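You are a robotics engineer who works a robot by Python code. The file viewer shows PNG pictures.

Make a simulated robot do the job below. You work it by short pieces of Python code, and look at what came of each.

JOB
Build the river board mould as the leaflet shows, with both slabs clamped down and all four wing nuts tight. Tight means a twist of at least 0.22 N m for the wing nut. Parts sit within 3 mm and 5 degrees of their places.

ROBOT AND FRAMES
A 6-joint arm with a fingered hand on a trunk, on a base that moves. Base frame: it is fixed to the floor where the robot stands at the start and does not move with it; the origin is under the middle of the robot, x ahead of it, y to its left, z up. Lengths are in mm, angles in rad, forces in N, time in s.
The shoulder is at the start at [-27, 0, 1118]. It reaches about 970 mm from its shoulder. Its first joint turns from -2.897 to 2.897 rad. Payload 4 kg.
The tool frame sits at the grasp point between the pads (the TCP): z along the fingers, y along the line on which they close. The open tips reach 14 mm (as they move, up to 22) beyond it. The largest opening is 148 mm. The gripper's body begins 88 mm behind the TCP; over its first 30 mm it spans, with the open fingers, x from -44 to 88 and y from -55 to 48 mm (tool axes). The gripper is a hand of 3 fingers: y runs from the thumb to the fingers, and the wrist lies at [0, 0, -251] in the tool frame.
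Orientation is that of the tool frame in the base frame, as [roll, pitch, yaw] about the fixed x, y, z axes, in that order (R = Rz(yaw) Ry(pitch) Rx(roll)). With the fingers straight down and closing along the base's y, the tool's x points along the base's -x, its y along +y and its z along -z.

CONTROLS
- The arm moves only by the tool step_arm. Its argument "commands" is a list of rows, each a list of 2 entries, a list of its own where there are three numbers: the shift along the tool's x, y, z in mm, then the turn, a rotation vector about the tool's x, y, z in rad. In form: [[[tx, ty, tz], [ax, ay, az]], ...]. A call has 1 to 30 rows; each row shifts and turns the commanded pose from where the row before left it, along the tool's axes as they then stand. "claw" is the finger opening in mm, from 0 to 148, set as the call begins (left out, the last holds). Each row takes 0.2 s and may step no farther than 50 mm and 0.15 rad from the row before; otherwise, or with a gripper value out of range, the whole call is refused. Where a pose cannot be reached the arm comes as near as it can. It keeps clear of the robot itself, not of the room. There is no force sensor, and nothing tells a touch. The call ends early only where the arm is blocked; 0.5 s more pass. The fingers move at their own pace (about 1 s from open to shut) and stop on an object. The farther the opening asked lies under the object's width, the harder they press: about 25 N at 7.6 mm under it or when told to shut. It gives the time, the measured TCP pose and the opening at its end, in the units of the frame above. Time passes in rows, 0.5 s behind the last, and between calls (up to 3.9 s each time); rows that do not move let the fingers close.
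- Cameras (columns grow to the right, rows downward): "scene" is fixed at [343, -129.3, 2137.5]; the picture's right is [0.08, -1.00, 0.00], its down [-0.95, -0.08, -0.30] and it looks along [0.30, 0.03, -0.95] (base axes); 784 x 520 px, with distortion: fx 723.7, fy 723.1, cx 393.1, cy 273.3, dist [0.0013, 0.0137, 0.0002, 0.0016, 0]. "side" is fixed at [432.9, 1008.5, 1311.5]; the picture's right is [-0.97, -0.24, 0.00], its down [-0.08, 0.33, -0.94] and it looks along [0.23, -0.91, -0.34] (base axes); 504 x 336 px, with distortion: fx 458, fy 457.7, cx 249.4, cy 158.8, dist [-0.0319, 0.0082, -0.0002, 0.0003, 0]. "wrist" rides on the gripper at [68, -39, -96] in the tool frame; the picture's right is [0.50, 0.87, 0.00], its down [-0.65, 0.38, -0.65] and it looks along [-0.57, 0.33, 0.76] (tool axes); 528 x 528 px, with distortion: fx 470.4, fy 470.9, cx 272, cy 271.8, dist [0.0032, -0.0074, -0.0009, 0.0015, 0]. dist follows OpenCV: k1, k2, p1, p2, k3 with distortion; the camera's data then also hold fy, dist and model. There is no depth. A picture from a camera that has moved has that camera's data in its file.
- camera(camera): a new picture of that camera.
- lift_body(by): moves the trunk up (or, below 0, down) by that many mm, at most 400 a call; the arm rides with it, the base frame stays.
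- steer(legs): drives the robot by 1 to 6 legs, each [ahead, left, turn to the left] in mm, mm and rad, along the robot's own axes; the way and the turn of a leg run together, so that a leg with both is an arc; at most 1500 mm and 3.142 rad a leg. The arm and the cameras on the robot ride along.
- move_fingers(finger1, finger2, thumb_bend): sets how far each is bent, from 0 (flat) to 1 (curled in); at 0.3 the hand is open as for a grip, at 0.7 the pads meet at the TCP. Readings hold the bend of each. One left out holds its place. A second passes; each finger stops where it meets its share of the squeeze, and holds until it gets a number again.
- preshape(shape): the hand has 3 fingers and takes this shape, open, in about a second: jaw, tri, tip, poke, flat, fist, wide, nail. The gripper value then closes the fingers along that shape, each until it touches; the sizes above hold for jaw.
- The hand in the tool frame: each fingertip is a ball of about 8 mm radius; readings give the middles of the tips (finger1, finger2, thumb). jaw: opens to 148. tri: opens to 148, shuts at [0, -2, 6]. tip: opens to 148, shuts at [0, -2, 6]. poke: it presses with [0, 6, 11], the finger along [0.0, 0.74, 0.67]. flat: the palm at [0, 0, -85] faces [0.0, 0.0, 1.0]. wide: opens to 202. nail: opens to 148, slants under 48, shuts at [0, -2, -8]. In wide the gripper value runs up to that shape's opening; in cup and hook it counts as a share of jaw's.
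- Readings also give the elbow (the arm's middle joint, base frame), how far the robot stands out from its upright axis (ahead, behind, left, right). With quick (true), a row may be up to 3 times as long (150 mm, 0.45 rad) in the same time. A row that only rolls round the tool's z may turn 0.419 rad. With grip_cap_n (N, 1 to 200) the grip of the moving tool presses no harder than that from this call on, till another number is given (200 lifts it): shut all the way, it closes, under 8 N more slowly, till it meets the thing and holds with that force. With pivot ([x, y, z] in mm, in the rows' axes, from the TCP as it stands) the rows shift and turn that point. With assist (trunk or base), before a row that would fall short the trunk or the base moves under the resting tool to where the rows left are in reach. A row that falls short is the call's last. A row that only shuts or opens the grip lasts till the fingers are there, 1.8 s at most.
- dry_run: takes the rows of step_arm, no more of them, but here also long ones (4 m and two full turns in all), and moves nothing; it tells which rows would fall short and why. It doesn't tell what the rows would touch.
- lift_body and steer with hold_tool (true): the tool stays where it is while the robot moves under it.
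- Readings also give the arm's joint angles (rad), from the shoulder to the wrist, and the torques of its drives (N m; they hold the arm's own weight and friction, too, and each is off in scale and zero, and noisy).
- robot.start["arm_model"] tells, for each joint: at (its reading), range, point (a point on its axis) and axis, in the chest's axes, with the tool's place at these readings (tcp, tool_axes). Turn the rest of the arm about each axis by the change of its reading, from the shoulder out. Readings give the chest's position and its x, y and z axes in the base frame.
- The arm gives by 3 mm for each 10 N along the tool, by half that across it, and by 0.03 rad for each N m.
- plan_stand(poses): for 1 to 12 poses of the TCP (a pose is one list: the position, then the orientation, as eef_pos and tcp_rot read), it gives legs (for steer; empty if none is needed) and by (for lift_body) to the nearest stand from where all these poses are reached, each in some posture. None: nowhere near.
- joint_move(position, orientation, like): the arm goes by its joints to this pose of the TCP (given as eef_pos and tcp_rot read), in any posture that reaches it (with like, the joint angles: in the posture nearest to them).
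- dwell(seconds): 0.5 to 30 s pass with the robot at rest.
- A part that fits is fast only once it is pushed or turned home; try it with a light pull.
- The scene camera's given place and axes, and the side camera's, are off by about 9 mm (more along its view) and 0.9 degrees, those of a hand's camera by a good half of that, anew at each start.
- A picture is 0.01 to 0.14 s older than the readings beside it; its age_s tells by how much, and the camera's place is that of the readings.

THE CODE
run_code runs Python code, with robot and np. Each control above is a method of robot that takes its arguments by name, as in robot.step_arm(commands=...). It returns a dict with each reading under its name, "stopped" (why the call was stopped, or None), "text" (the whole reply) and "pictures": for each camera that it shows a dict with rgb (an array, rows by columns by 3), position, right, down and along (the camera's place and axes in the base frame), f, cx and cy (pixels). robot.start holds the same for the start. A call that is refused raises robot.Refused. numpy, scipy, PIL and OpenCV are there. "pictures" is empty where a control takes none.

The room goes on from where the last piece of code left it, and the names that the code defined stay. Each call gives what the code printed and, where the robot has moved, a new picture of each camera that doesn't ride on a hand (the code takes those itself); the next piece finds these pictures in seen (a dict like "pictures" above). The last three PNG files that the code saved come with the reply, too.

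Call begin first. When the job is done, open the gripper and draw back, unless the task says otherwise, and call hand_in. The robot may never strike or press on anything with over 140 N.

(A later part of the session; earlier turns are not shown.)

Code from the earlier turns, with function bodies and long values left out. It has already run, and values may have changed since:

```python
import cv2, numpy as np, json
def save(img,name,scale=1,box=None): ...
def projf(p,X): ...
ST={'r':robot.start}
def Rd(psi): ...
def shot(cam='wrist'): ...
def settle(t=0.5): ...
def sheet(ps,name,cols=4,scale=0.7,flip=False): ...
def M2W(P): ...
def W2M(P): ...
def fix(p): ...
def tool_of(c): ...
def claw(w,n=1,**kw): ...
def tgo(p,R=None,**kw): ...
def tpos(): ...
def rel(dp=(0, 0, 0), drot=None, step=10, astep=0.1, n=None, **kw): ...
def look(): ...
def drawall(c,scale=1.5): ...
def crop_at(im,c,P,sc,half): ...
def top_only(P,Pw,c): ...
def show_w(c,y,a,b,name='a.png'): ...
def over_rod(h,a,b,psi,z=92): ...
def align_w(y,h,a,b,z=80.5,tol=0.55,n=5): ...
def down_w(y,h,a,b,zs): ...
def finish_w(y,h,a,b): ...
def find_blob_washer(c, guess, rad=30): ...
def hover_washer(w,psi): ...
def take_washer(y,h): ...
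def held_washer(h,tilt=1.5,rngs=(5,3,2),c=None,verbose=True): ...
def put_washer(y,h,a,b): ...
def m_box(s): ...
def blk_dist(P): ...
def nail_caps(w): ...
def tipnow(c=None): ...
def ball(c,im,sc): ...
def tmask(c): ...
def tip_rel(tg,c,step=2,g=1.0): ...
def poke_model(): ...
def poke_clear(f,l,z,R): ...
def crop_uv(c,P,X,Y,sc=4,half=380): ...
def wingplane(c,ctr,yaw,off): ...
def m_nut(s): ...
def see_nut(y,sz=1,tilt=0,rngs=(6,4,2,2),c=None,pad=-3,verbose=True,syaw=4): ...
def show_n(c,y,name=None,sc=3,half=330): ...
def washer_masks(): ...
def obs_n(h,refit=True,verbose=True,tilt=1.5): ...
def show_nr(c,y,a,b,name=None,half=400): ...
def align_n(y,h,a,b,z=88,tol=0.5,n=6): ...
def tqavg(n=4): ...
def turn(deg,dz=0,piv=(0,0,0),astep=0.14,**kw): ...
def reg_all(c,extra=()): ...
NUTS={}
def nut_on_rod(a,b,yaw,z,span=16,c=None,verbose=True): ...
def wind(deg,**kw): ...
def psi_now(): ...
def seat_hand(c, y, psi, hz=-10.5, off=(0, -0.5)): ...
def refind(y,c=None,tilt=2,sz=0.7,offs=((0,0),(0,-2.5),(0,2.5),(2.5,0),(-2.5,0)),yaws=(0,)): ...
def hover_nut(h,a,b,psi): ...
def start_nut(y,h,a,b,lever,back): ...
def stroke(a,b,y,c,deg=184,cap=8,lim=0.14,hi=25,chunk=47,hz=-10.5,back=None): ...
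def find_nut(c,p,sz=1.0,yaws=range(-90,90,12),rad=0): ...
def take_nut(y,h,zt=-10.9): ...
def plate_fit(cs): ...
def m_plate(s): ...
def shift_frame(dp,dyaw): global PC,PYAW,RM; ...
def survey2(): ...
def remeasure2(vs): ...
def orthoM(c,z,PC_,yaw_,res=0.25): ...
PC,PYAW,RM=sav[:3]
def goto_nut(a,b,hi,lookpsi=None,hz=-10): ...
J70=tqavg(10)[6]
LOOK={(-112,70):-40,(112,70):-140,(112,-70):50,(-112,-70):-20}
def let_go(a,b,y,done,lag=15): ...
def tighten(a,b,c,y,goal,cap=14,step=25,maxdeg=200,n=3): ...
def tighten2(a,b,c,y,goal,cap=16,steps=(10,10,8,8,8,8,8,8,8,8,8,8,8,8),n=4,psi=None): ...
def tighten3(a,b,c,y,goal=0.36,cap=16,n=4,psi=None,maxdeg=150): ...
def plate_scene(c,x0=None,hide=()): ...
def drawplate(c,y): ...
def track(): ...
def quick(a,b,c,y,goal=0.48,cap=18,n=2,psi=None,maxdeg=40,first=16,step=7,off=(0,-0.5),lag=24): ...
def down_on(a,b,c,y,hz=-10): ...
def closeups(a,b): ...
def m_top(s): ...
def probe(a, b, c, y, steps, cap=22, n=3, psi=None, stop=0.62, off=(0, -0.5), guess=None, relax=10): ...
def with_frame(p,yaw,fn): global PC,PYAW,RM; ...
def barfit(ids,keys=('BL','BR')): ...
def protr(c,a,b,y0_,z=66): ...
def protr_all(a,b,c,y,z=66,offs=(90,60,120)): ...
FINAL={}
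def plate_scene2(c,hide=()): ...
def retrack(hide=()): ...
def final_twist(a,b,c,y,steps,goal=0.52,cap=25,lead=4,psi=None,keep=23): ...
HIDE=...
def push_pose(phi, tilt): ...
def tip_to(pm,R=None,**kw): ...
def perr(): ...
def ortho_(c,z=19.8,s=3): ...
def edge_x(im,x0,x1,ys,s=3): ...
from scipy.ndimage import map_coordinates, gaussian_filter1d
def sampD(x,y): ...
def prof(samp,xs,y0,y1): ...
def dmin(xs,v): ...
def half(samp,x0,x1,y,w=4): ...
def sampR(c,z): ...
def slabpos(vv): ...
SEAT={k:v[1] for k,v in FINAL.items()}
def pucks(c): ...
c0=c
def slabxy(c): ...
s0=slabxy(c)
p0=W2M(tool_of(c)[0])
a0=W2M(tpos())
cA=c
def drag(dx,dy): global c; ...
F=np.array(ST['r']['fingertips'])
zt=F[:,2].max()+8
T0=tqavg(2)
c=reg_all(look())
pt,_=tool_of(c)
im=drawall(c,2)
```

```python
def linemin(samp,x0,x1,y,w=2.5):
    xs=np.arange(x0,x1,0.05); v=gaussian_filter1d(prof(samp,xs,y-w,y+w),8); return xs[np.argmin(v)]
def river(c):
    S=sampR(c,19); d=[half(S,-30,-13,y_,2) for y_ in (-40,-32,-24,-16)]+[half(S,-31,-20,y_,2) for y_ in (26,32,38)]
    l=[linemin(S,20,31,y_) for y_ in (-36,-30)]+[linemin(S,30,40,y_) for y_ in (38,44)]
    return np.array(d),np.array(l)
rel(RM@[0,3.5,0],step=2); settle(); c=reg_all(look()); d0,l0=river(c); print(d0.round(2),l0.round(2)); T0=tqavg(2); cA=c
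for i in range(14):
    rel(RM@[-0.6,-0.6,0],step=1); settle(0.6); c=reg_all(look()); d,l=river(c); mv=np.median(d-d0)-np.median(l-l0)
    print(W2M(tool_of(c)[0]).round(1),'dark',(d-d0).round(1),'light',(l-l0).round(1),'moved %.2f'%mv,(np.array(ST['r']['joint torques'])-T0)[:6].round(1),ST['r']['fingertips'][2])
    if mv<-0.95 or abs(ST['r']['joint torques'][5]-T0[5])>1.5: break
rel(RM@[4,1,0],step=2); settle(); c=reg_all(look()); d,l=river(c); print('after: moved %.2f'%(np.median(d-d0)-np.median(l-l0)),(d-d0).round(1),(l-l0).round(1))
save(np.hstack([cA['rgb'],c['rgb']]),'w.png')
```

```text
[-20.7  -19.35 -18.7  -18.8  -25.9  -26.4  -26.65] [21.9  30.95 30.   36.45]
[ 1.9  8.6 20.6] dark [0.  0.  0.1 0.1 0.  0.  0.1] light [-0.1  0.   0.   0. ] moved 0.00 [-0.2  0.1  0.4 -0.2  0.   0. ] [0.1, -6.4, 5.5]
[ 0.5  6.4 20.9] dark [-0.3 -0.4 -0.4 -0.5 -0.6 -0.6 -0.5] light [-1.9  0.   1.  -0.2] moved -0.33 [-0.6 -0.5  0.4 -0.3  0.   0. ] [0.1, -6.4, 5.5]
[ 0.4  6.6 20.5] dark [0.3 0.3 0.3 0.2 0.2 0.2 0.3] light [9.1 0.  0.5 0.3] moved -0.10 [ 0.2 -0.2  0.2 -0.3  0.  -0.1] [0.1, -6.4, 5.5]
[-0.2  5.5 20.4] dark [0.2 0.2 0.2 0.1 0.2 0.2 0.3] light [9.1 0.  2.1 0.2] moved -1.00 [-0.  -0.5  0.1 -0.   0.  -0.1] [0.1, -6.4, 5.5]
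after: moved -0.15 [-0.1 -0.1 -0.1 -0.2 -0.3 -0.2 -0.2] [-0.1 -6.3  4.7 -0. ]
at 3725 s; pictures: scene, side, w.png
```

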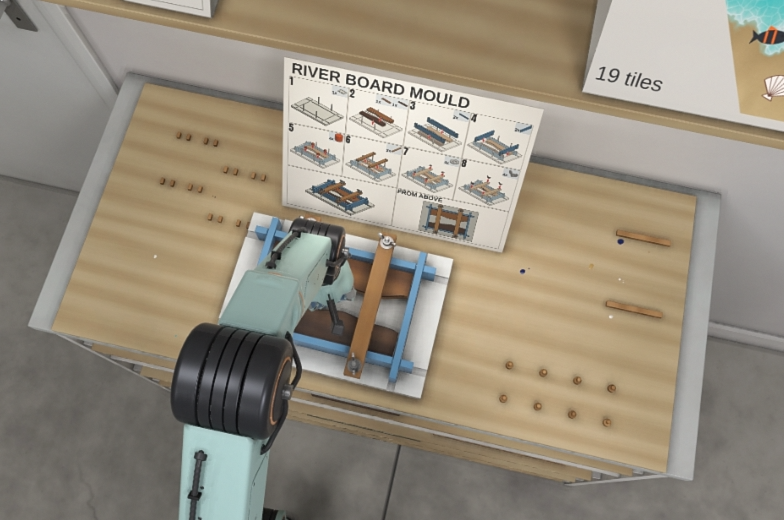

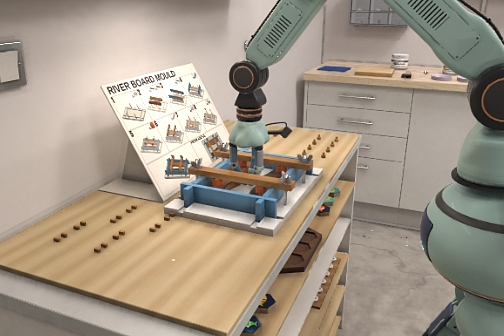

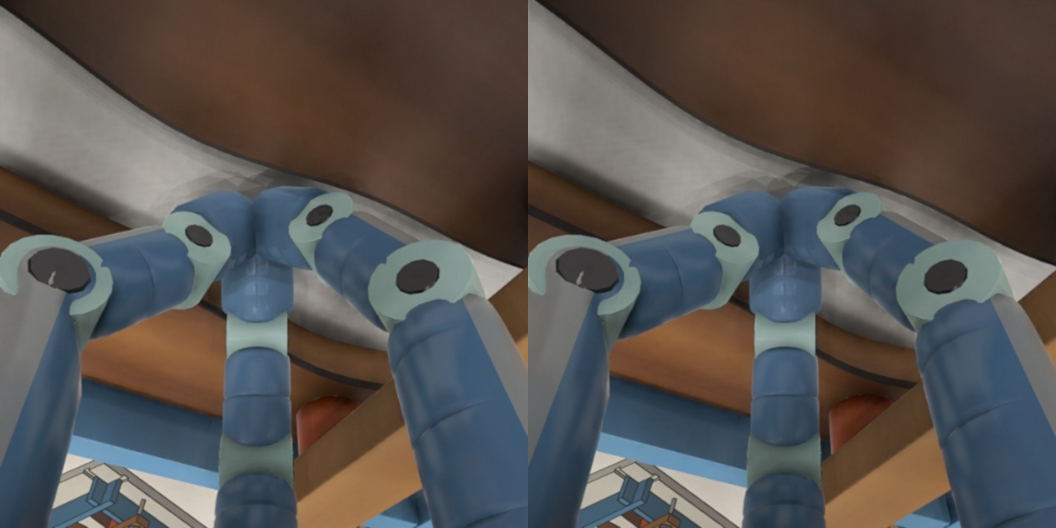

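```python
def river(c):
    S=sampR(c,19); d=[half(S,-30,-13,y_,2) for y_ in (-40,-32,-24,-16)]+[half(S,-31,-20,y_,2) for y_ in (26,32,38)]
    l=[linemin(S,33,40,y_,2) for y_ in (44,48,52)]
    return np.array(d),np.array(l)
d0,l0=river(cA); print(d0.round(2),l0.round(2))
rel(RM@[-3,1.5,0],step=2); settle()
for i in range(16):
    rel(RM@[-0.6,-0.6,0],step=1); settle(0.6); c=reg_all(look()); d,l=river(c); mv=np.median(d-d0)-np.median(l-l0)
    print(W2M(tool_of(c)[0]).round(1),'dark',(d-d0).round(1),'light',(l-l0).round(1),'moved %.2f'%mv,(np.array(ST['r']['joint torques'])-T0)[:6].round(1),ST['r']['fingertips'][2])
    if mv<-0.95 or abs(ST['r']['joint torques'][5]-T0[5])>1.5: break
rel(RM@[4,1,0],step=2); settle(); c=reg_all(look()); d,l=river(c); print('after: moved %.2f'%(np.median(d-d0)-np.median(l-l0)),(d-d0).round(1),(l-l0).round(1))
save(np.hstack([cA['rgb'],c['rgb']]),'w.png')
```

```text
[-20.7  -19.35 -18.7  -18.8  -25.9  -26.4  -26.65] [36.5  36.85 37.2 ]
[-0.2  8.  20.8] dark [ 0.1  0.1  0.  -0.1 -0.2 -0.1 -0.1] light [-0.1  0.1  0. ] moved -0.05 [-0.3  0.6  0.  -0.1 -0.  -0. ] [0.1, -6.4, 5.5]
[-0.7  7.1 20.7] dark [ 0.1  0.   0.1  0.  -0.1  0.1  0. ] light [0.  0.1 0. ] moved -0.05 [ 0.  -0.1  0.2 -0.3  0.  -0. ] [0.1, -6.4, 5.5]
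[-1.8  6.6 20.8] dark [ 0.1  0.1  0.  -0.1 -0.2 -0.1 -0.1] light [-0.   0.1  0. ] moved -0.10 [-0.1 -0.  -0.2 -0.5  0.1 -0. ] [0.1, -6.4, 5.5]
[-1.9  6.6 20.8] dark [ 0.1  0.   0.  -0.1 -0.2 -0.1 -0.1] light [0.  0.1 0. ] moved -0.05 [-0.1  0.2  0.1 -0.2 -0.1 -0.1] [0.1, -6.4, 5.5]
[-3.1  5.4 21.1] dark [-0.3 -0.4 -0.4 -0.5 -1.3 -0.8 -0.5] light [-0.3  0.1 -0.3] moved -0.15 [-0.2  0.3  0.3 -0.1 -0.  -0.1] [0.1, -6.4, 5.5]
[-3.2  4.4 20.7] dark [ 0.  -0.1 -0.1 -0.1 -1.6 -1.  -0.7] light [-0.1 -0.  -0. ] moved -0.05 [-0.1  0.5 -0.  -0.3  0.  -0. ] [0.1, -6.4, 5.5]
[-4.8  4.7 21.2] dark [-0.6 -0.7 -0.6 -0.6 -3.  -2.4 -2.1] light [-0.5 -0.5 -0.6] moved -0.15 [-0.2  0.5  0.1 -0.1 -0.   0.2] [0.1, -6.4, 5.5]
[-4.8  4.6 21.2] dark [-0.6 -0.6 -0.6 -0.6 -3.  -2.4 -2.1] light [-0.6 -0.5 -0.6] moved 0.05 [-0.6  0.8  0.1 -0.4 -0.   0.1] [0.1, -6.4, 5.5]
[-4.4  2.9 21.1] dark [ 0.2  0.1  0.1  0.  -2.4 -1.9 -1.6] light [ 0.  -0.1 -0.2] moved 0.15 [ 0.4  1.2  0.1  0.6 -0.1  0.3] [0.1, -6.4, 5.5]
[-4.8  2.8 21.3] dark [ 0.  -0.1 -0.1 -0.2 -2.7 -2.2 -1.9] light [-0.1 -0.2 -0.2] moved 0.05 [ 0.3  1.1 -0.1  1.1 -0.2  0.6] [0.1, -6.4, 5.5]
[-5.7  2.  21.6] dark [-1.1 -1.1 -1.  -1.  -3.4 -2.8 -2.5] light [-0.3 -0.2 -0.2] moved -0.80 [ 0.2  1.8  0.2  1.5 -0.2  0.6] [0.1, -6.4, 5.5]
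[-5.8  2.  21.6] dark [-1.1 -1.1 -1.1 -1.1 -3.4 -2.9 -2.6] light [-0.3 -0.2 -0.2] moved -0.80 [-0.1  2.   0.4  1.2 -0.2  0.6] [0.1, -6.4, 5.5]
[-6.9  0.2 21.8] dark [-1.8 -1.9 -2.  -2.1 -1.7 -3.8 -3.5] light [-0.6 -0.4 -0.6] moved -1.35 [ 1.3  2.4  0.1  1.8 -0.4  0.7] [0.1, -6.4, 5.5]
after: moved -1.45 [-1.7 -1.7 -1.8 -1.9 -1.8 -1.6 -1.4] [-0.3 -0.2 -0.2]
at 3748 s; pictures: scene, side, w.png
```

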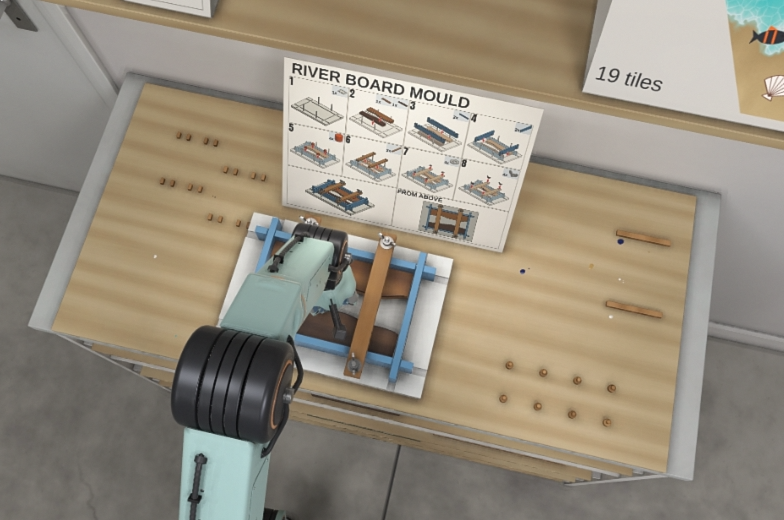

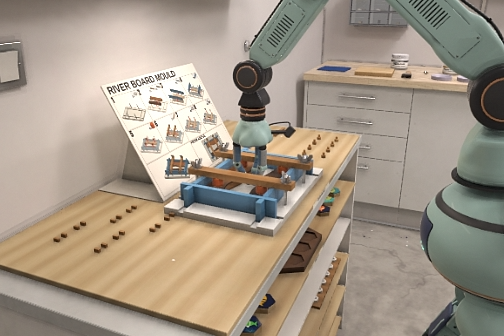

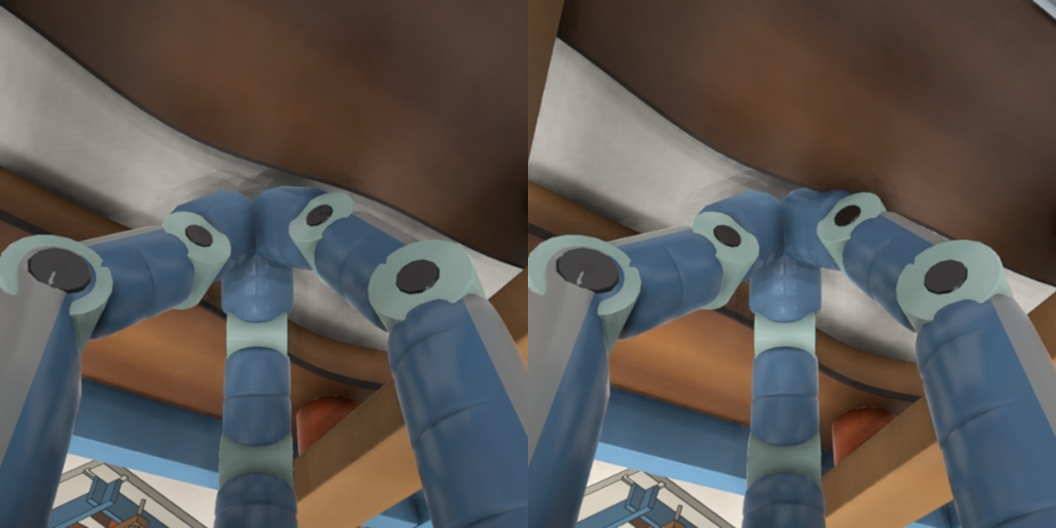

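```python
rel(RM@[3,2,0],step=2); rel((0,0,20),step=5); tgo(np.r_[tpos()[:2],1020],step=20)
claw(148,3); retrack([(160,200,380,420)])
vs=survey2(); remeasure2(vs); slabpos(vs)
sheet([ortho_(vs[0]),ortho_(vs[1])],'or.png',2,0.9)
```

```text
plate [-1.76 -0.51  0.42] step [-0.42  0.05] 0.07 (np.float64(0.06688694449611465), 153)
BL [ 0.53 69.25 54.74 -0.01  0.09  0.87] 0.16 1123
BR [  0.39 -69.69  54.74   0.21   0.11  -0.55] 0.16 1109
W1 [86.62  0.45 40.03 90.03 -0.1  -0.18] 0.14 871
W2 [-85.9    0.12  40.07  89.9   -0.06  -0.05] 0.17 805
S1 [   0.45 -136.23   39.41    0.08   -0.06   -0.38] 0.12 558
S2 [  0.35 136.51  39.99  -0.07   0.02   0.08] 0.13 456
PBL [56.37 70.73 40.11] 0.72 35
PBR [ 56.03 -69.77  40.03] 0.21 31
PFL [-55.1   69.86  40.51] 0.37 35
PFR [-57.17 -69.5   40.2 ] 0.36 29
{'dark': 'x -78.30 -78.10  y 1.32 (len 256.7)', 'light': 'x 79.35 79.35  y 1.15 (len 256.7)'}
at 3768 s; pictures: scene, side, or.png
```

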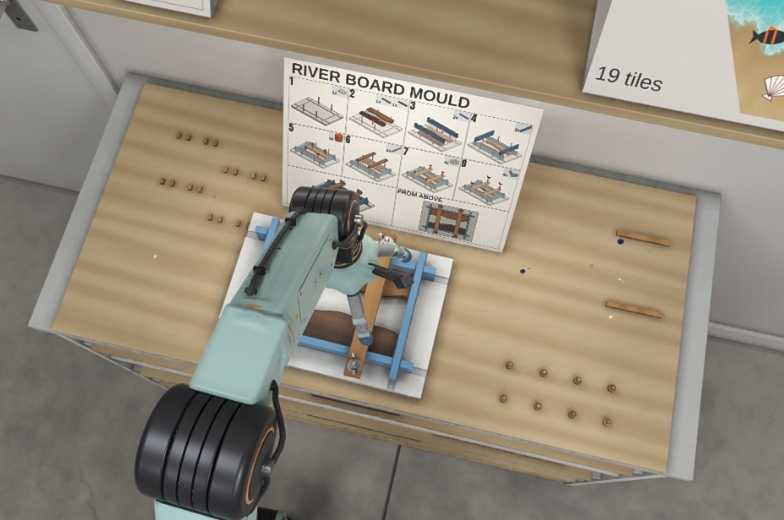

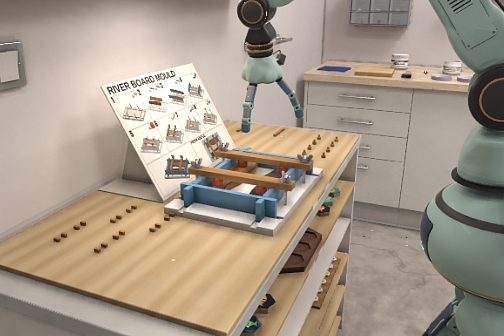

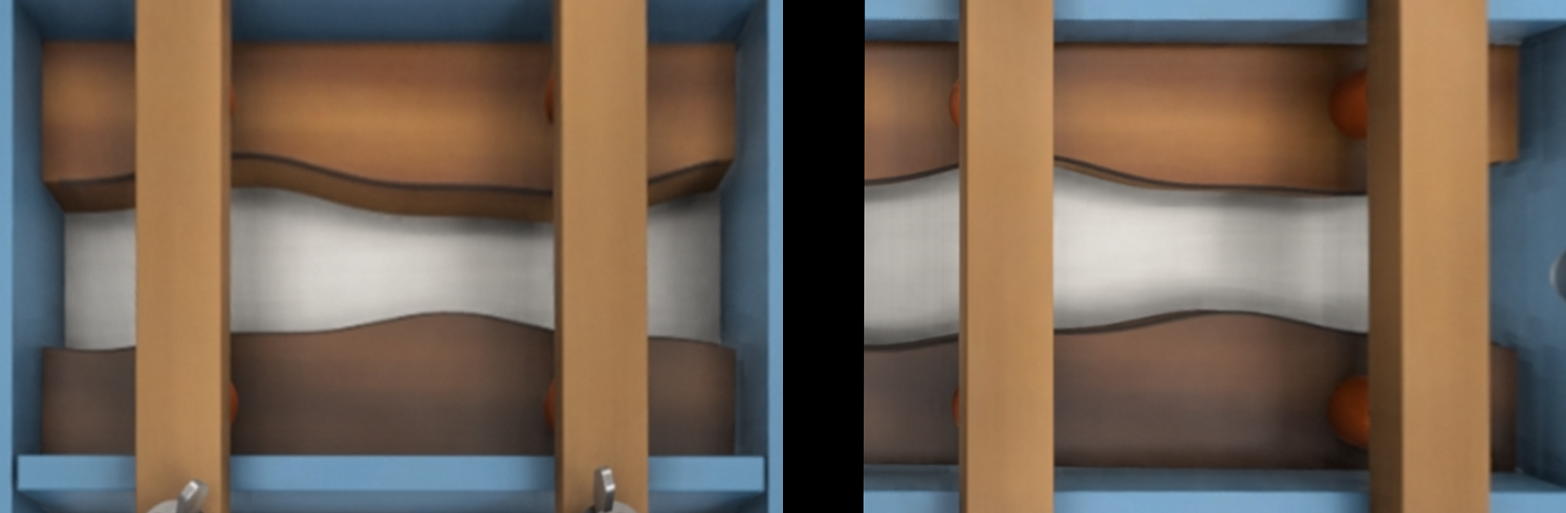

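```python
tgo(np.r_[M2W([0,15,0])[:2],1020],Rd(PYAW),step=25)
claw(0,6,grip_cap_n=15); settle(1.0); F=np.array(ST['r']['fingertips']); print(F); zt=F[:,2].max()+8
assert F[2,1]>-12
tgo(M2W([0,15,90]),step=20); tgo(M2W([0,15,zt+24]),step=10)
c=reg_all(look()); pt,_=tool_of(c); print('cam',W2M(pt).round(1),'arm',W2M(tpos()).round(1),ST['reg']); T0=tqavg(2)
rel(RM@(np.array([0,17,zt+15])-W2M(pt)),step=3); rel((0,0,-8),step=2); rel(RM@[-4,2,0],step=1.5)
c=reg_all(look()); cA=c; print('cam',W2M(tool_of(c)[0]).round(1),(np.array(ST['r']['joint torques'])-T0).round(1),ST['r']['fingertips'])
def river(c):
    S=sampR(c,19); d=[half(S,-30,-13,y_,2) for y_ in (-24,-16,-8,0)]
    l=[linemin(S,33,40,y_,2) for y_ in (48,52,56)]
    return np.array(d),np.array(l)
print(river(c)); save(drawall(c,2),'w.png')
```

```text
[[  7.6   1.8   7.2]
 [ -6.7   3.    7.6]
 [  0.2 -24.8   5.6]]
Traceback (most recent call last):
  File "code256", line 3, in <module>
    assert F[2,1]>-12
           ^^^^^^^^^^
AssertionError
at 3777 s; pictures: scene, side
```

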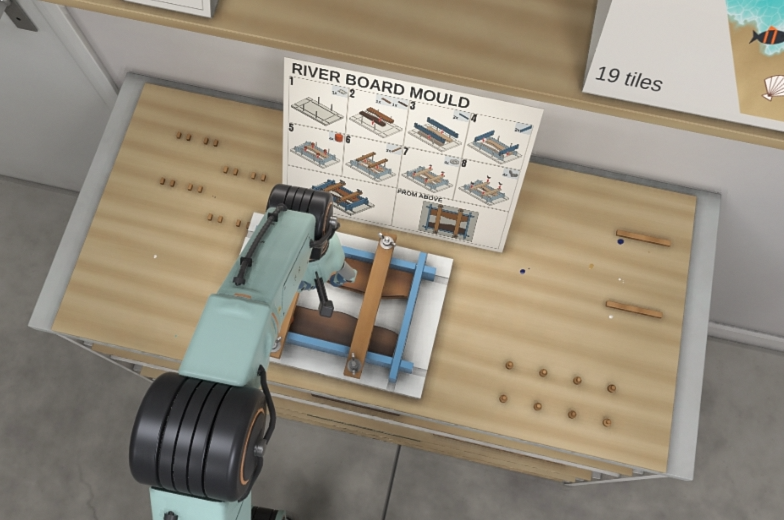

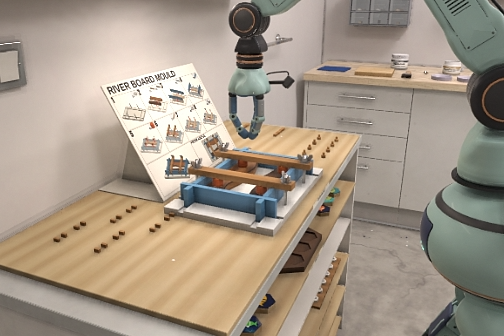

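```python
settle(3.0); F=np.array(ST['r']['fingertips']); print(F); zt=F[:,2].max()+8
assert F[2,1]>-12
tgo(M2W([0,15,90]),step=20); tgo(M2W([0,15,zt+24]),step=10)
c=reg_all(look()); pt,_=tool_of(c); print('cam',W2M(pt).round(1),'arm',W2M(tpos()).round(1),ST['reg']); T0=tqavg(2)
rel(RM@(np.array([0,17,zt+15])-W2M(pt)),step=3); rel((0,0,-8),step=2); rel(RM@[-4,2,0],step=1.5)
c=reg_all(look()); cA=c; print('cam',W2M(tool_of(c)[0]).round(1),(np.array(ST['r']['joint torques'])-T0).round(1),ST['r']['fingertips'])
def river(c):
    S=sampR(c,19); d=[half(S,-30,-13,y_,2) for y_ in (-24,-16,-8,0)]
    l=[linemin(S,33,40,y_,2) for y_ in (48,52,56)]
    return np.array(d),np.array(l)
print(river(c)); save(drawall(c,2),'w.png')
```

```text
[[ 6.   1.6  5.7]
 [-4.7  1.8  6.7]
 [ 0.4 -7.   5.9]]
cam [ 0.6 14.3 38.8] arm [-0.3 14.9 38.9] (array([ 0.133, -0.544, -0.045]), np.int64(42), np.float64(0.32647270458988187))
cam [-4.9 18.4 21.9] [-0.2  0.1  0.3 -0.   0.1  0.   0. ] [[6.0, 1.6, 5.7], [-4.7, 1.8, 6.7], [0.4, -7.0, 5.9]]
(array([-20.2 , -20.35, -21.25, -22.65]), array([37.95, 39.95, 36.45]))
at 3788 s; pictures: scene, side, w.png
```

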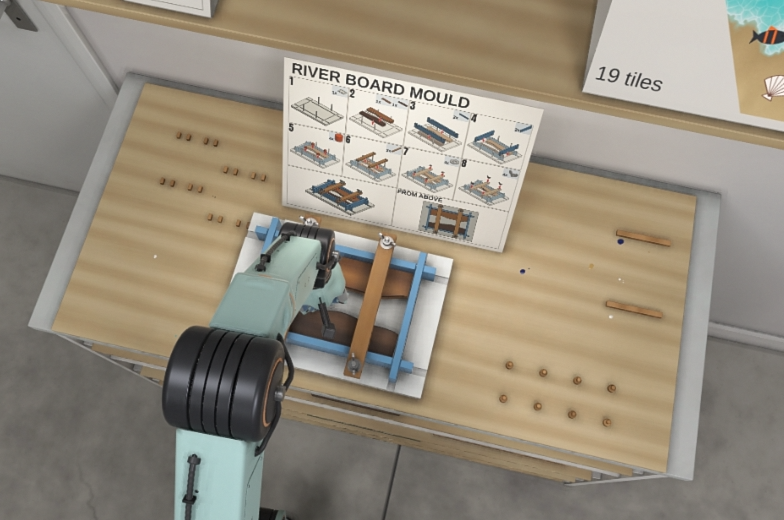

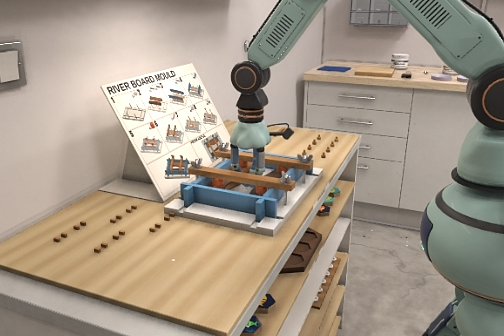

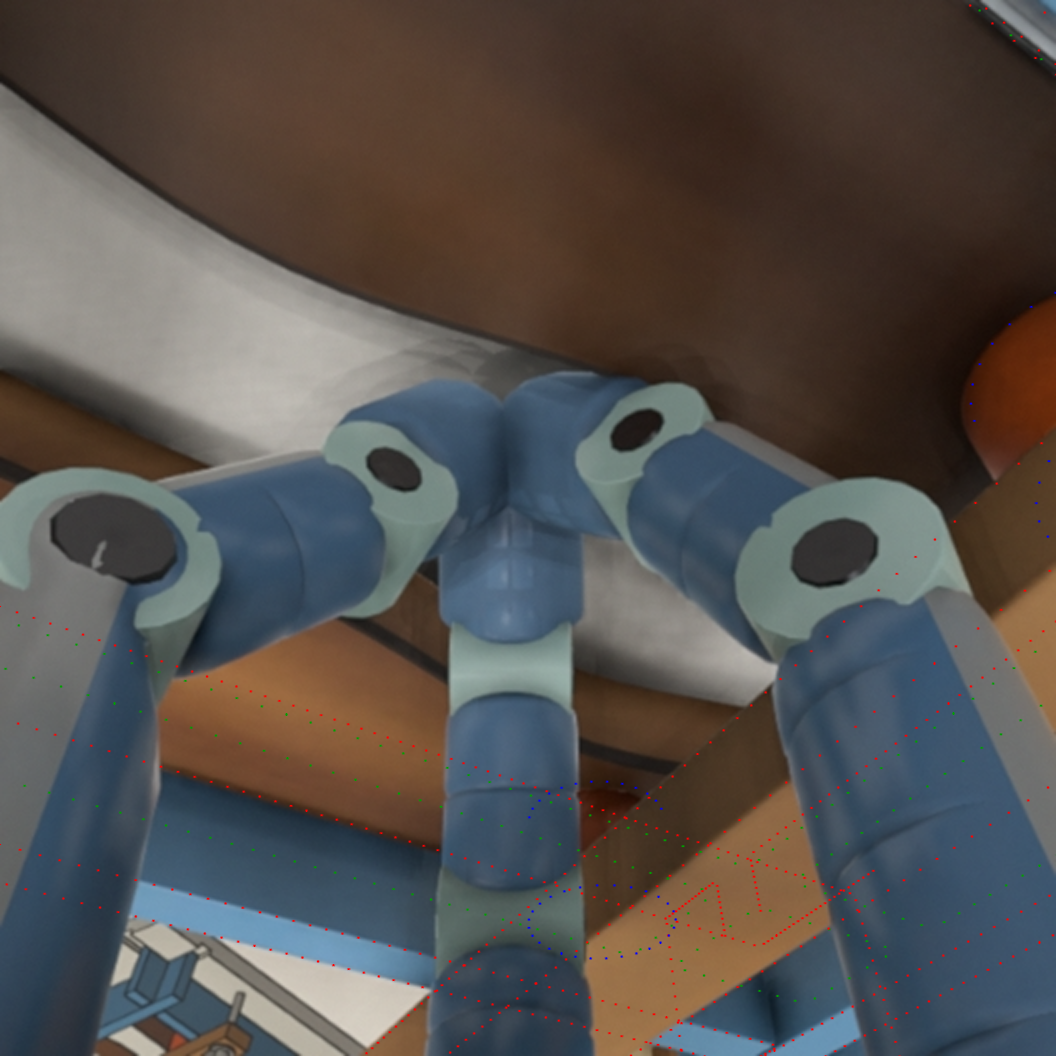

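```python
def river(c):
    S=sampR(c,19); d=[half(S,-30,-13,y_,2) for y_ in (-24,-16,-8,0)]
    l=[linemin(S,26.5,33,y_,1.5) for y_ in (12,16,20)]+[linemin(S,34,39,y_,1.5) for y_ in (58,62)]
    return np.array(d),np.array(l)
d0,l0=river(cA); print(d0.round(2),l0.round(2))
for i in range(14):
    rel(RM@[-0.5,-0.6,0],step=1); settle(0.6); c=reg_all(look()); d,l=river(c); mv=np.median(d-d0)-np.median(l-l0)
    print(W2M(tool_of(c)[0]).round(1),'dark',(d-d0).round(1),'light',(l-l0).round(1),'moved %.2f'%mv,(np.array(ST['r']['joint torques'])-T0)[:6].round(1))
    if (mv<-0.4 and np.median(d-d0)<-0.3) or abs(ST['r']['joint torques'][5]-T0[5])>1.3: break
rel(RM@[6,0,0],step=2); settle(); c=reg_all(look()); d,l=river(c); print('after: moved %.2f'%(np.median(d-d0)-np.median(l-l0)),(d-d0).round(1),(l-l0).round(1))
rel((0,0,20),step=5); tgo(np.r_[tpos()[:2],1020],step=20)
claw(148,3); retrack([(160,180,380,420)])
vs=survey2(); remeasure2(vs); slabpos(vs)
sheet([ortho_(vs[0]),ortho_(vs[1])],'or.png',2,0.9)
```

```text
[-20.2  -20.35 -21.25 -22.65] [28.75 29.7  30.5  37.95 36.85]
[-4.9 18.4 21.9] dark [0. 0. 0. 0.] light [ 0.1  0.   0.  -0.3  2.1] moved 0.00 [ 0.1  0.  -0.1  0.3  0.   0. ]
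[-6.  17.1 21.9] dark [-0.4 -0.4 -0.3 -0.4] light [-0.2 -0.5 -0.2 -0.7  2.1] moved -0.15 [-0.2  0.2 -0.  -0.1  0.   0. ]
[-6.  17.1 21.9] dark [-0.4 -0.4 -0.3 -0.4] light [-0.2 -0.5 -0.2 -0.6  2.1] moved -0.20 [-0.5  0.5 -0.1 -0.   0.1  0. ]
[-7.4 16.7 22.1] dark [-0.6 -0.6 -0.6 -0.6] light [-0.4 -0.6 -0.3 -1.   1.3] moved -0.25 [-0.3  0.2 -0.1 -0.2  0.1  0. ]
[-6.9 16.1 21.6] dark [0.3 0.3 0.4 0.4] light [0.1 0.1 0.3 0.3 2.1] moved 0.03 [ 0.2  0.3 -0.   0.1  0.   0.1]
[-6.9 16.1 21.6] dark [0.3 0.3 0.4 0.4] light [ 0.1 -0.1  0.3  1.   2.1] moved 0.08 [-0.1 -0.  -0.2  0.3  0.   0. ]
[-7.8 14.8 21.7] dark [0.1 0.1 0.1 0.2] light [-0.4 -0.3  0.   0.1 -0.1] moved 0.22 [-0.3  0.9 -0.   0.3  0.1  0.2]
[-8.4 14.3 22. ] dark [0.  0.  0.1 0.1] light [-0.3 -0.3  0.1  0.2  2.1] moved -0.03 [-0.2  1.  -0.3  1.4 -0.   0.5]
[-9.3 13.2 22.5] dark [-0.6 -0.6 -0.5 -0.5] light [-0.7 -0.6 -0.2 -0.2  1.4] moved -0.28 [ 0.1  1.7 -0.5  1.1 -0.2  0.6]
[-9.3 13.2 22.5] dark [-0.6 -0.6 -0.5 -0.5] light [-0.7 -0.7 -0.2 -0.2  1.5] moved -0.33 [-0.   1.7  0.1  1.6 -0.1  0.5]
[-9.3 12.3 22.5] dark [-0.4 -0.5 -0.4  1. ] light [-0.6 -0.5  0.  -1.1  1.7] moved 0.05 [ 0.4  2.3  0.5  1.8 -0.3  0.6]
[-9.7 11.7 23.1] dark [-0.3 -0.3 -0.2 -0.2] light [-0.5 -0.5  0.3 -1.1  2.1] moved 0.23 [ 0.7  2.3 -0.2  1.9 -0.2  0.8]
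[-10.2  11.6  23. ] dark [-0.5 -0.6 -0.5  0.4] light [-0.6 -0.5  0.3 -1.3  1.8] moved 0.00 [ 0.5  3.1  0.1  2.9 -0.3  1.2]
[-10.1  11.1  23.2] dark [-0.3 -0.3 -0.3  0.5] light [-0.5 -0.3  0.9  0.   2.1] moved -0.28 [ 1.2  3.3 -0.2  2.9 -0.4  1.2]
after: moved -0.08 [-0.3 -0.3 -0.2  4.7] [-0.4 -0.2  2.5 -0.7  2.1]
plate [-1.87 -0.55  0.43] step [-0.1  -0.04] 0.0 (np.float64(0.06046601255819278), 153)
BL [ 0.41 69.26 54.77 -0.01  0.09  0.76] 0.14 1109
BR [  0.31 -69.71  54.75   0.21   0.11  -0.53] 0.14 1107
W1 [86.72  0.42 39.81 90.01 -0.08 -0.32] 0.15 867
W2 [-85.98   0.26  40.04  89.89  -0.04  -0.07] 0.15 807
S1 [   0.29 -136.12   39.48    0.05   -0.02   -0.33] 0.11 559
S2 [  0.33 136.54  39.97  -0.08  -0.01   0.1 ] 0.12 459
PBL [56.34 70.88 40.11] 0.65 31
PBR [ 55.96 -69.71  40.03] 0.30 34
PFL [-55.41  69.8   40.51] 0.46 35
PFR [-57.25 -69.66  40.2 ] 0.32 26
{'dark': 'x -78.60 -78.50  y 1.22 (len 256.6)', 'light': 'x 79.30 79.40  y 1.22 (len 256.6)'}
at 3830 s; pictures: scene, side, or.png
```

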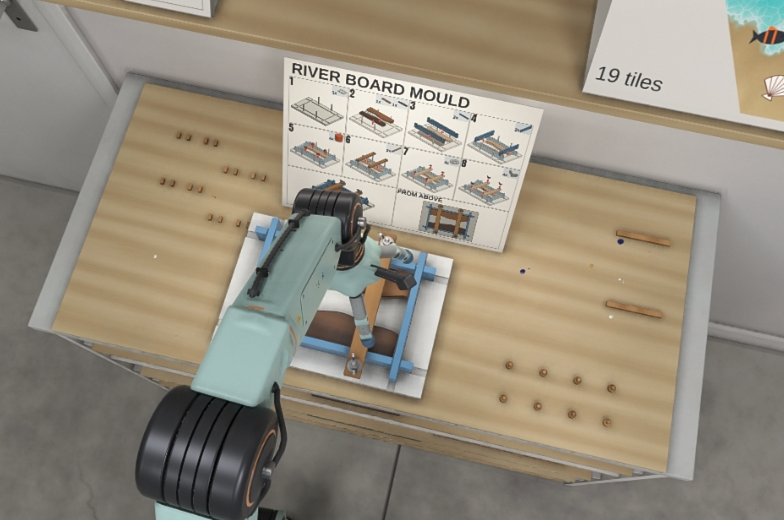

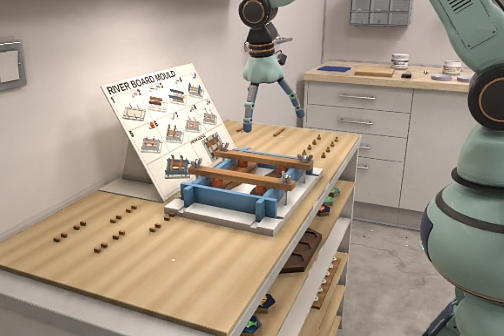

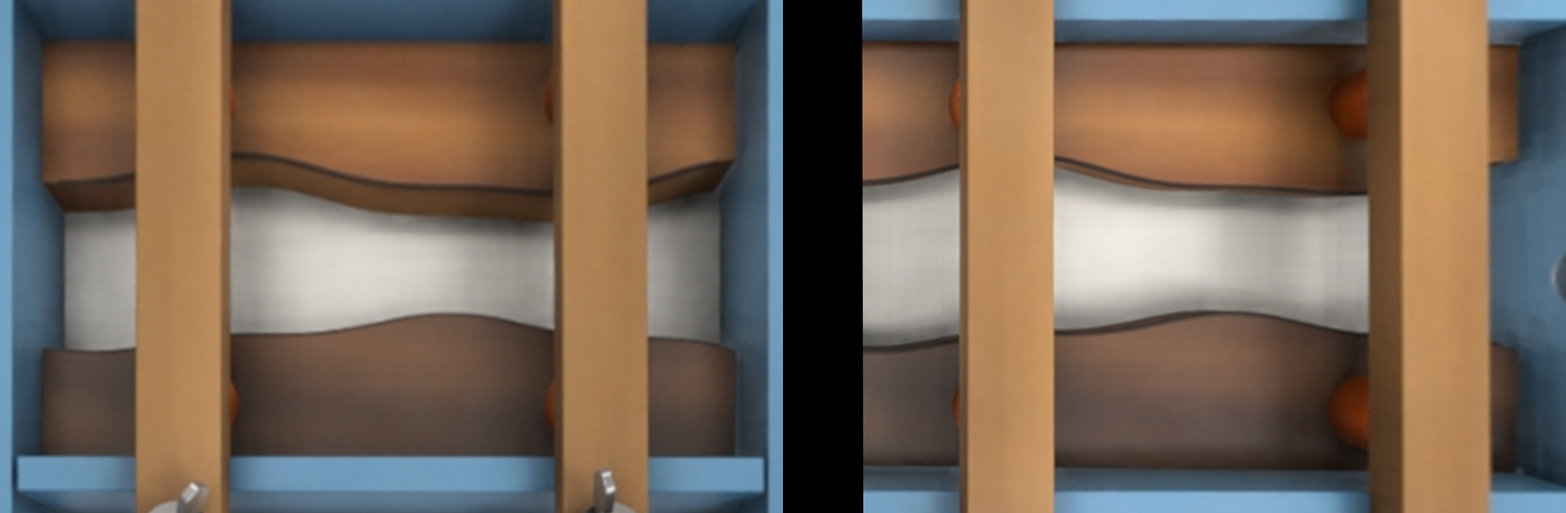

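```python
tgo(np.r_[M2W([-60,30,0])[:2],1030],Rd(-20),step=25)
for a,b in [(-112,70),(-112,-70)]:
    c,y=goto_nut(a,b,60,LOOK[(a,b)],hz=-9.5)
    c,y,t=probe(a,b,c,y,[35,35,35,35],cap=12,stop=0.3,n=2,relax=3)
    wind(psi_now()-LOOK[(a,b)]); retrack(HIDE[(a,b)])
print({k:round(v[3]-PYAW-SEAT[k],1) for k,v in NUTS.items()})
```

```text
nut (-112, 70) M [-112.02   70.13   66.84] yaw -1314.0 in hand [ 0.   0.2 12.3] fit 0.37 91 reg 283 psi -39.9 J7 -0.817
nut (-112, 70) M [-112.01   70.07   66.8 ] yaw -1314.3 in hand [-0.2  0.1 -9.2] fit 0.32 90 reg 316 psi -39.9 J7 -0.813
psi0 -54
[(35, 0.013), (70, 0.068), (105, 0.108), (140, 0.133)]
nut (-112, 70) M [-111.68   70.15   66.23] yaw -1435.6 in hand [ 0.1 -0.4  1.8] fit 0.35 88 reg 218 psi -89.0 J7 0.045
  nut turned 121 of 140 reg [ 0.2 -0.4 -0.2]
plate [-1.78 -0.54  0.33] step [0.08 0.01] -0.1 (np.float64(0.10840342191387004), 307)
nut (-112, -70) M [-111.99  -70.06   66.65] yaw -1252.3 in hand [-0.4 -0.3 15.3] fit 0.40 76 reg 348 psi -19.8 J7 -1.56
nut (-112, -70) M [-112.    -70.03   66.63] yaw -1252.2 in hand [ 0.4  0.4 -8.9] fit 0.43 67 reg 200 psi -19.8 J7 -1.566
psi0 8
[(35, 0.083), (70, 0.003), (105, 0.098), (140, 0.133)]
nut (-112, -70) M [-112.    -70.     66.43] yaw -1377.9 in hand [ 0.  -0.7  2.2] fit 0.34 86 reg 306 psi -27.0 J7 -1.435
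  nut turned 126 of 140 reg [ 1.1  0.4 -0.4]
plate [-1.8  -0.56  0.33] step [-0.02 -0.02] 0.0 (np.float64(0.07400091344500545), 285)
{(-112, 70): np.float64(61.9), (112, 70): np.float64(0.0), (112, -70): np.float64(0.0), (-112, -70): np.float64(70.6)}
at 3884 s; pictures: scene, side
```

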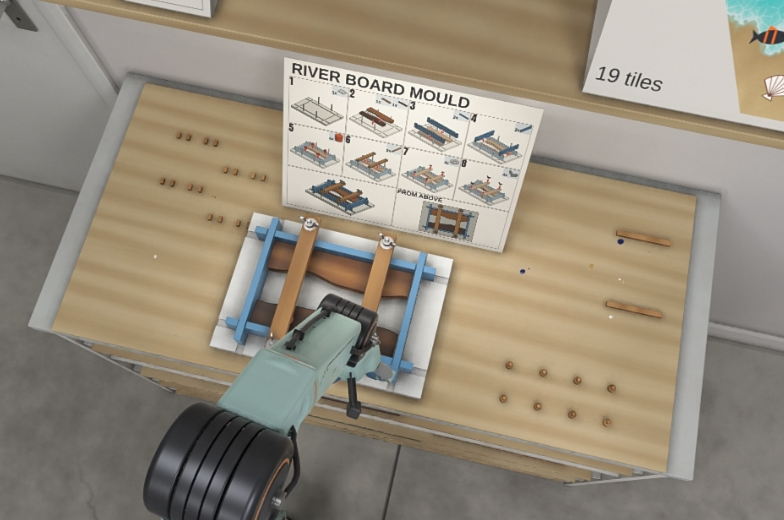

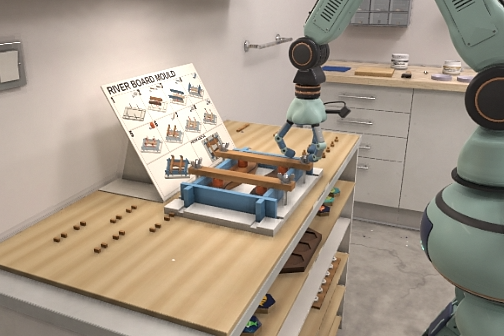

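```python
def final_twist(a,b,c,y,steps,goal=0.52,cap=25,lead=4,psi=None,keep=23,run=0):
    assert ST['fit'][0]<0.56 and ST['fit'][1]>=58,ST['fit']
    hi=np.degrees(ST['r']['robot x, y, heading'][2]-ST['r']['joint angles'][0])-90+np.degrees(2.85)
    if psi is None: psi=y[3]-lead+180*np.floor((hi-y[3]+lead)/180)
    seat_hand(c,y,psi,-9.8); z0=tqavg(4)[6]; claw(24,1,grip_cap_n=cap); claw(0,2); done=0; L=[]; ims=[]; print('psi0 %.0f zero %.3f'%(psi,z0))
    def pic(): cg=fix(shot()); ims.append(crop_at(cv2.resize(cg['rgb'],None,fx=2,fy=2,interpolation=cv2.INTER_CUBIC),cg,y[:3],2,195))
    for d in steps:
        turn(d,1.25*d/360 if done+d<=run+5 else 0); done+=d; t=(ST['r']['joint torques'][6]+2*tqavg(2)[6])/3-J70; L.append((int(done),round(float(t),3))); pic()
        if t>=goal: break
    hold=tqavg(3)[6]-J70; print(L,'held %.2f'%hold); R=[]
    tq=lambda:round(float(ST['r']['joint torques'][6]-J70),2)
    claw(15,1); R.append(tq()); pic()
    back=min(max(done+lead-run-keep,0),22)
    if back>1:
        for i in range(2): turn(-back/2); R.append(tq())
    pic(); claw(22,1); R.append(tq()); claw(46,2); R.append(tq()); pic()
    print('release',R); rel((0,0,24),step=6); ST['ims']=ims; rel0=y[3]-PYAW
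    wind(psi_now()-LOOK[(a,b)]); retrack(HIDE[(a,b)]); c,y,h=nut_on_rod(a,b,rel0-run+PYAW,66.1,span=8); print('  from seat %.1f'%(y[3]-PYAW-SEAT[(a,b)]),'reg',ST['reg'][0].round(1)); FINAL[(a,b)]=(round(hold,2),round(y[3]-PYAW,1)); return c,y
allims=[]
for a,b in [(-112,-70),(-112,70)]:
    c,y=goto_nut(a,b,60,LOOK[(a,b)],hz=-9.7); run=y[3]-PYAW-SEAT[(a,b)]; print('to go %.0f'%run)
    c,y=final_twist(a,b,c,y,[run/2,run/2,14,8,5,4,4,4,4],goal=0.54,run=run); allims+=ST['ims'][-4:]
print(FINAL); sheet(allims,'g.png',4,1)
```

```text
nut (-112, -70) M [-112.03  -69.94   66.52] yaw -1378.1 in hand [-0.2  0.3 13. ] fit 0.35 82 reg 331 psi -20.1 J7 -1.567
nut (-112, -70) M [-112.06  -69.97   66.49] yaw -1378.1 in hand [ 0.1 -0.5 -8.9] fit 0.45 84 reg 196 psi -20.1 J7 -1.567
to go 70
psi0 -122 zero 0.045
[(35, 0.108), (70, 0.171), (84, 0.218), (92, 0.181), (97, 0.225), (101, 0.208), (105, 0.238), (109, 0.241), (113, 0.265)] held 0.27
release [0.07, -0.0, -0.09, -0.0, -0.04]
plate [-1.75 -0.21  0.29] step [0.05 0.36] -0.05 (np.float64(0.07727203172481237), 287)
nut (-112, -70) M [-112.    -70.03   66.29] yaw -1456.3 in hand [ 0.7  0.3 14. ] fit 0.41 62 reg 338 psi -20.3 J7 -1.566
  from seat -7.7 reg [ 0.3 -0.2  0.2]
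nut (-112, 70) M [-112.05   70.05   66.36] yaw -1435.1 in hand [ 2.  -1.4 13.6] fit 0.38 86 reg 276 psi -40.2 J7 -0.798
nut (-112, 70) M [-112.11   69.92   66.61] yaw -1435.2 in hand [ 0.3  0.1 -9.3] fit 0.45 70 reg 303 psi -40.2 J7 -0.796
to go 62
psi0 1 zero 0.135
[(31, 0.165), (62, 0.218), (76, 0.491), (84, 0.515), (89, 0.558)] held 0.56
release [0.12, 0.02, 0.12, 0.26, -0.01]
plate [-4.49 -2.72  0.88] step [-2.74 -2.51] 0.6 (np.float64(0.11376979768572476), 308)
nut (-112, 70) M [-112.04   69.89   66.21] yaw -1488.2 in hand [-0.2 -6.  13.6] fit 0.45 72 reg 271 psi -39.6 J7 -0.805
  from seat 8.8 reg [-0.   0.8 -0.3]
{(-112, -70): (np.float64(0.27), np.float64(-1446.4)), (112, -70): (np.float64(0.533), np.float64(-1373.5405917437379)), (112, 70): (np.float64(0.54), np.float64(-1360.2)), (-112, 70): (np.float64(0.56), np.float64(-1479.0))}
at 3955 s; pictures: scene, side, g.png
```

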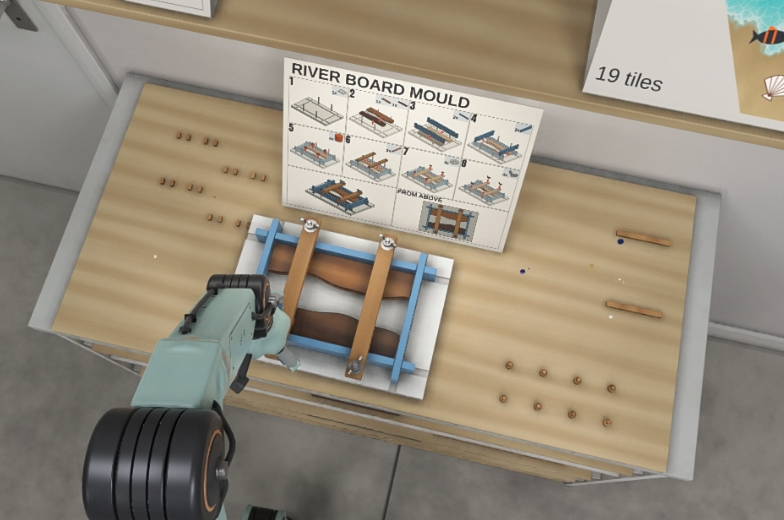

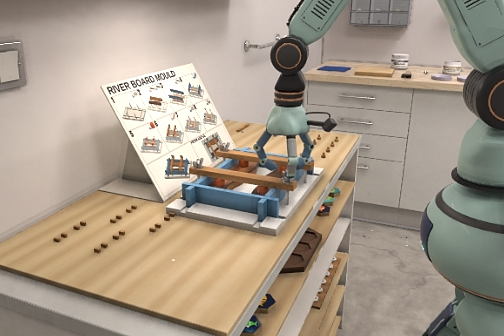

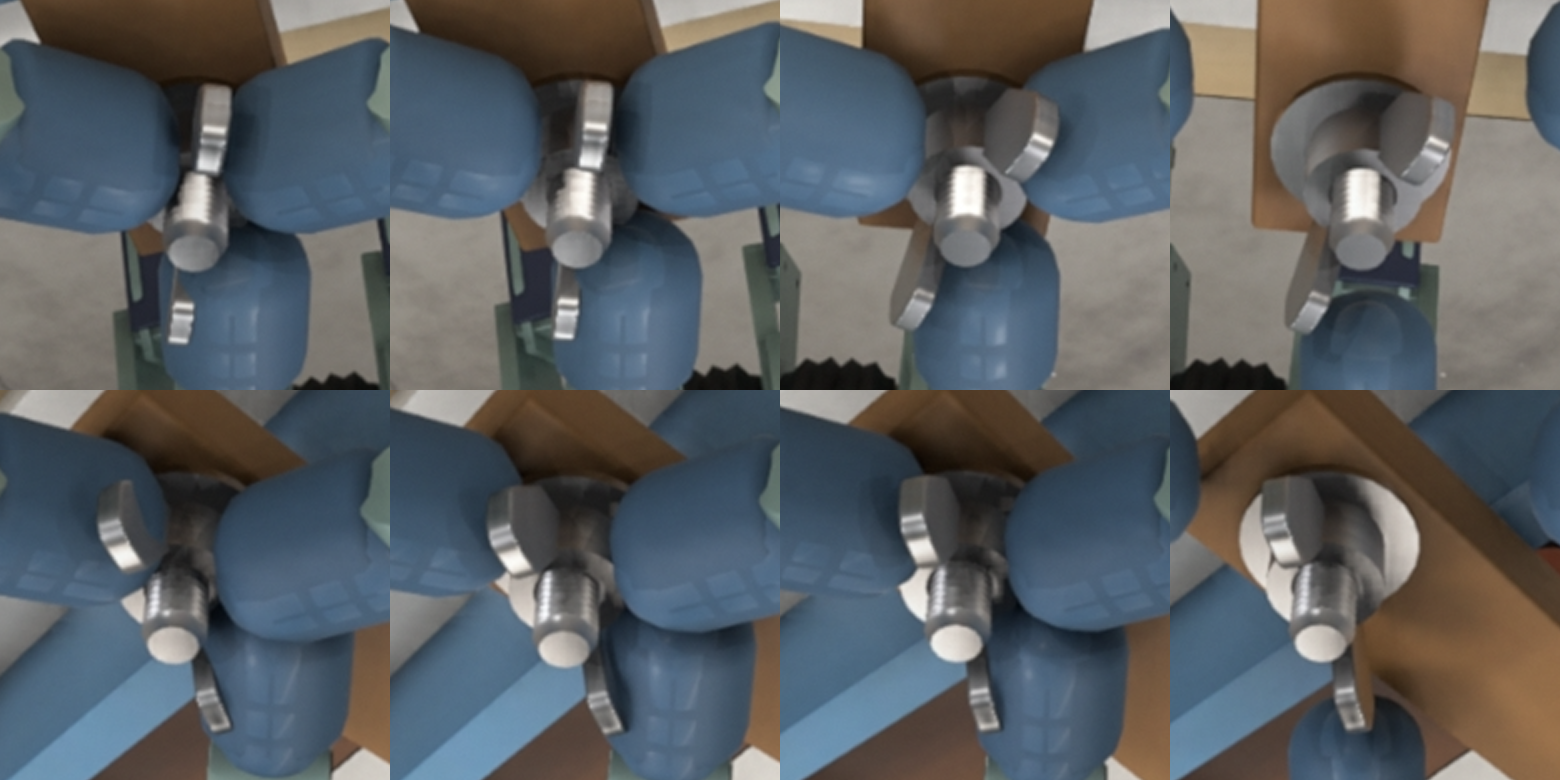

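```python
for a,b in [(-112,70),(-112,-70)]:
    c,y=goto_nut(a,b,60,LOOK[(a,b)],hz=2); c=protr_all(a,b,c,y,offs=(90,60)); print((a,b),'from seat',y[3]-PYAW-SEAT[(a,b)])
```

```text
nut (-112, 70) M [-112.07   69.98   66.36] yaw -1477.9 in hand [-0.1 -0.2 13.4] fit 0.40 81 reg 286 psi -40.2 J7 -0.808
nut (-112, 70) M [-112.05   69.97   66.33] yaw -1478.0 in hand [-0.7 -0.9  1.8] fit 0.41 85 reg 300 psi -40.2 J7 -0.803
(-112, 70) psi 52 yaw -1477.5 protrusion 9.96 r 2.96 nut fit 0.48 87 rod fit 0.09 24
(-112, 70) psi 22 yaw -1477.7 protrusion 9.96 r 3.01 nut fit 0.38 93 rod fit 0.10 28
(-112, 70) psi -128 yaw -1477.6 protrusion 9.92 r 2.95 nut fit 0.38 85 rod fit 0.09 25
(-112, 70) psi -158 yaw -1478.1 protrusion 9.98 r 3.02 nut fit 0.54 93 rod fit 0.13 28
mean 9.95
(-112, 70) from seat 19.063225470800262
nut (-112, -70) M [-111.97  -70.13   66.21] yaw -1457.3 in hand [ 0.6  0.4 14.6] fit 0.40 59 reg 331 psi -20.0 J7 -1.581
nut (-112, -70) M [-112.03  -70.05   66.07] yaw -1457.3 in hand [ 0.4 -0.4  2.4] fit 0.48 68 reg 269 psi -20.0 J7 -1.58
(-112, -70) psi 42 yaw -1460.7 protrusion 10.19 r 2.97 nut fit 0.52 69 rod fit 0.12 26
(-112, -70) psi -107 yaw -1458.8 protrusion 9.98 r 2.97 nut fit 0.58 63 rod fit 0.06 27
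(-112, -70) psi -137 yaw -1460.8 protrusion 10.12 r 2.96 nut fit 0.50 60 rod fit 0.12 27
mean 10.09
(-112, -70) from seat -9.355874166957165
at 3986 s; pictures: scene, side
```

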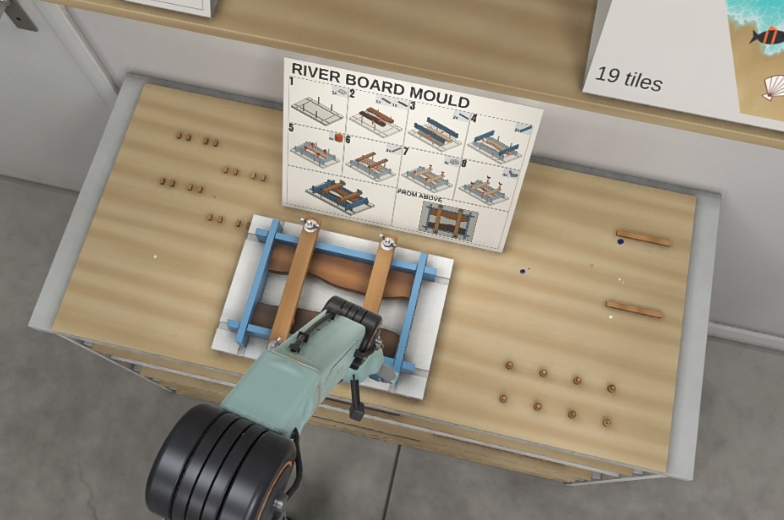

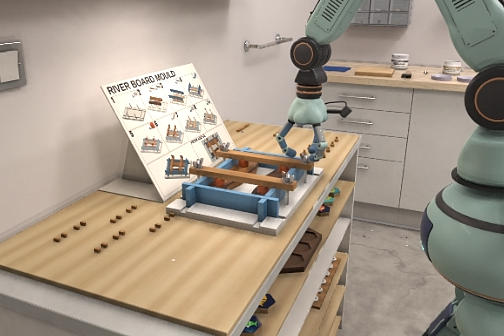

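```python
SEAT[(-112,70)]=NUTS[(-112,70)][3]-PYAW
c=look(); best=[]
for yaw in np.arange(-1500,-1440,8):
    c_,y_,h_=nut_on_rod(a,b,yaw,66.1,span=0,c=c,verbose=False); best.append((ST['fit'][0]-0.012*ST['fit'][1],round(y_[3],1),ST['fit']))
print(sorted(best)[:4])
c,y,h=nut_on_rod(a,b,sorted(best)[0][1],66.1,span=0); print('from seat',y[3]-PYAW-SEAT[(a,b)]); im=show_nr(c,y,a,b,half=250)
save(im,'g.png')
```

```text
[(np.float64(-0.565318612281793), np.float64(-1472.2), (np.float64(0.39468138771820693), 80)), (np.float64(-0.5636820892939967), np.float64(-1472.2), (np.float64(0.3963179107060033), 80)), (np.float64(-0.3202802191210955), np.float64(-1461.2), (np.float64(0.4117197808789045), 61)), (np.float64(-0.3138418359753284), np.float64(-1499.0), (np.float64(0.4061581640246716), 60))]
nut (-112, -70) M [-112.    -70.04   66.26] yaw -1472.2 in hand [ 0.5 -0.2  2. ] fit 0.40 80 reg 273 psi -20.1 J7 -1.583
from seat -24.250050795997595
at 3987 s; pictures: scene, side, g.png
```

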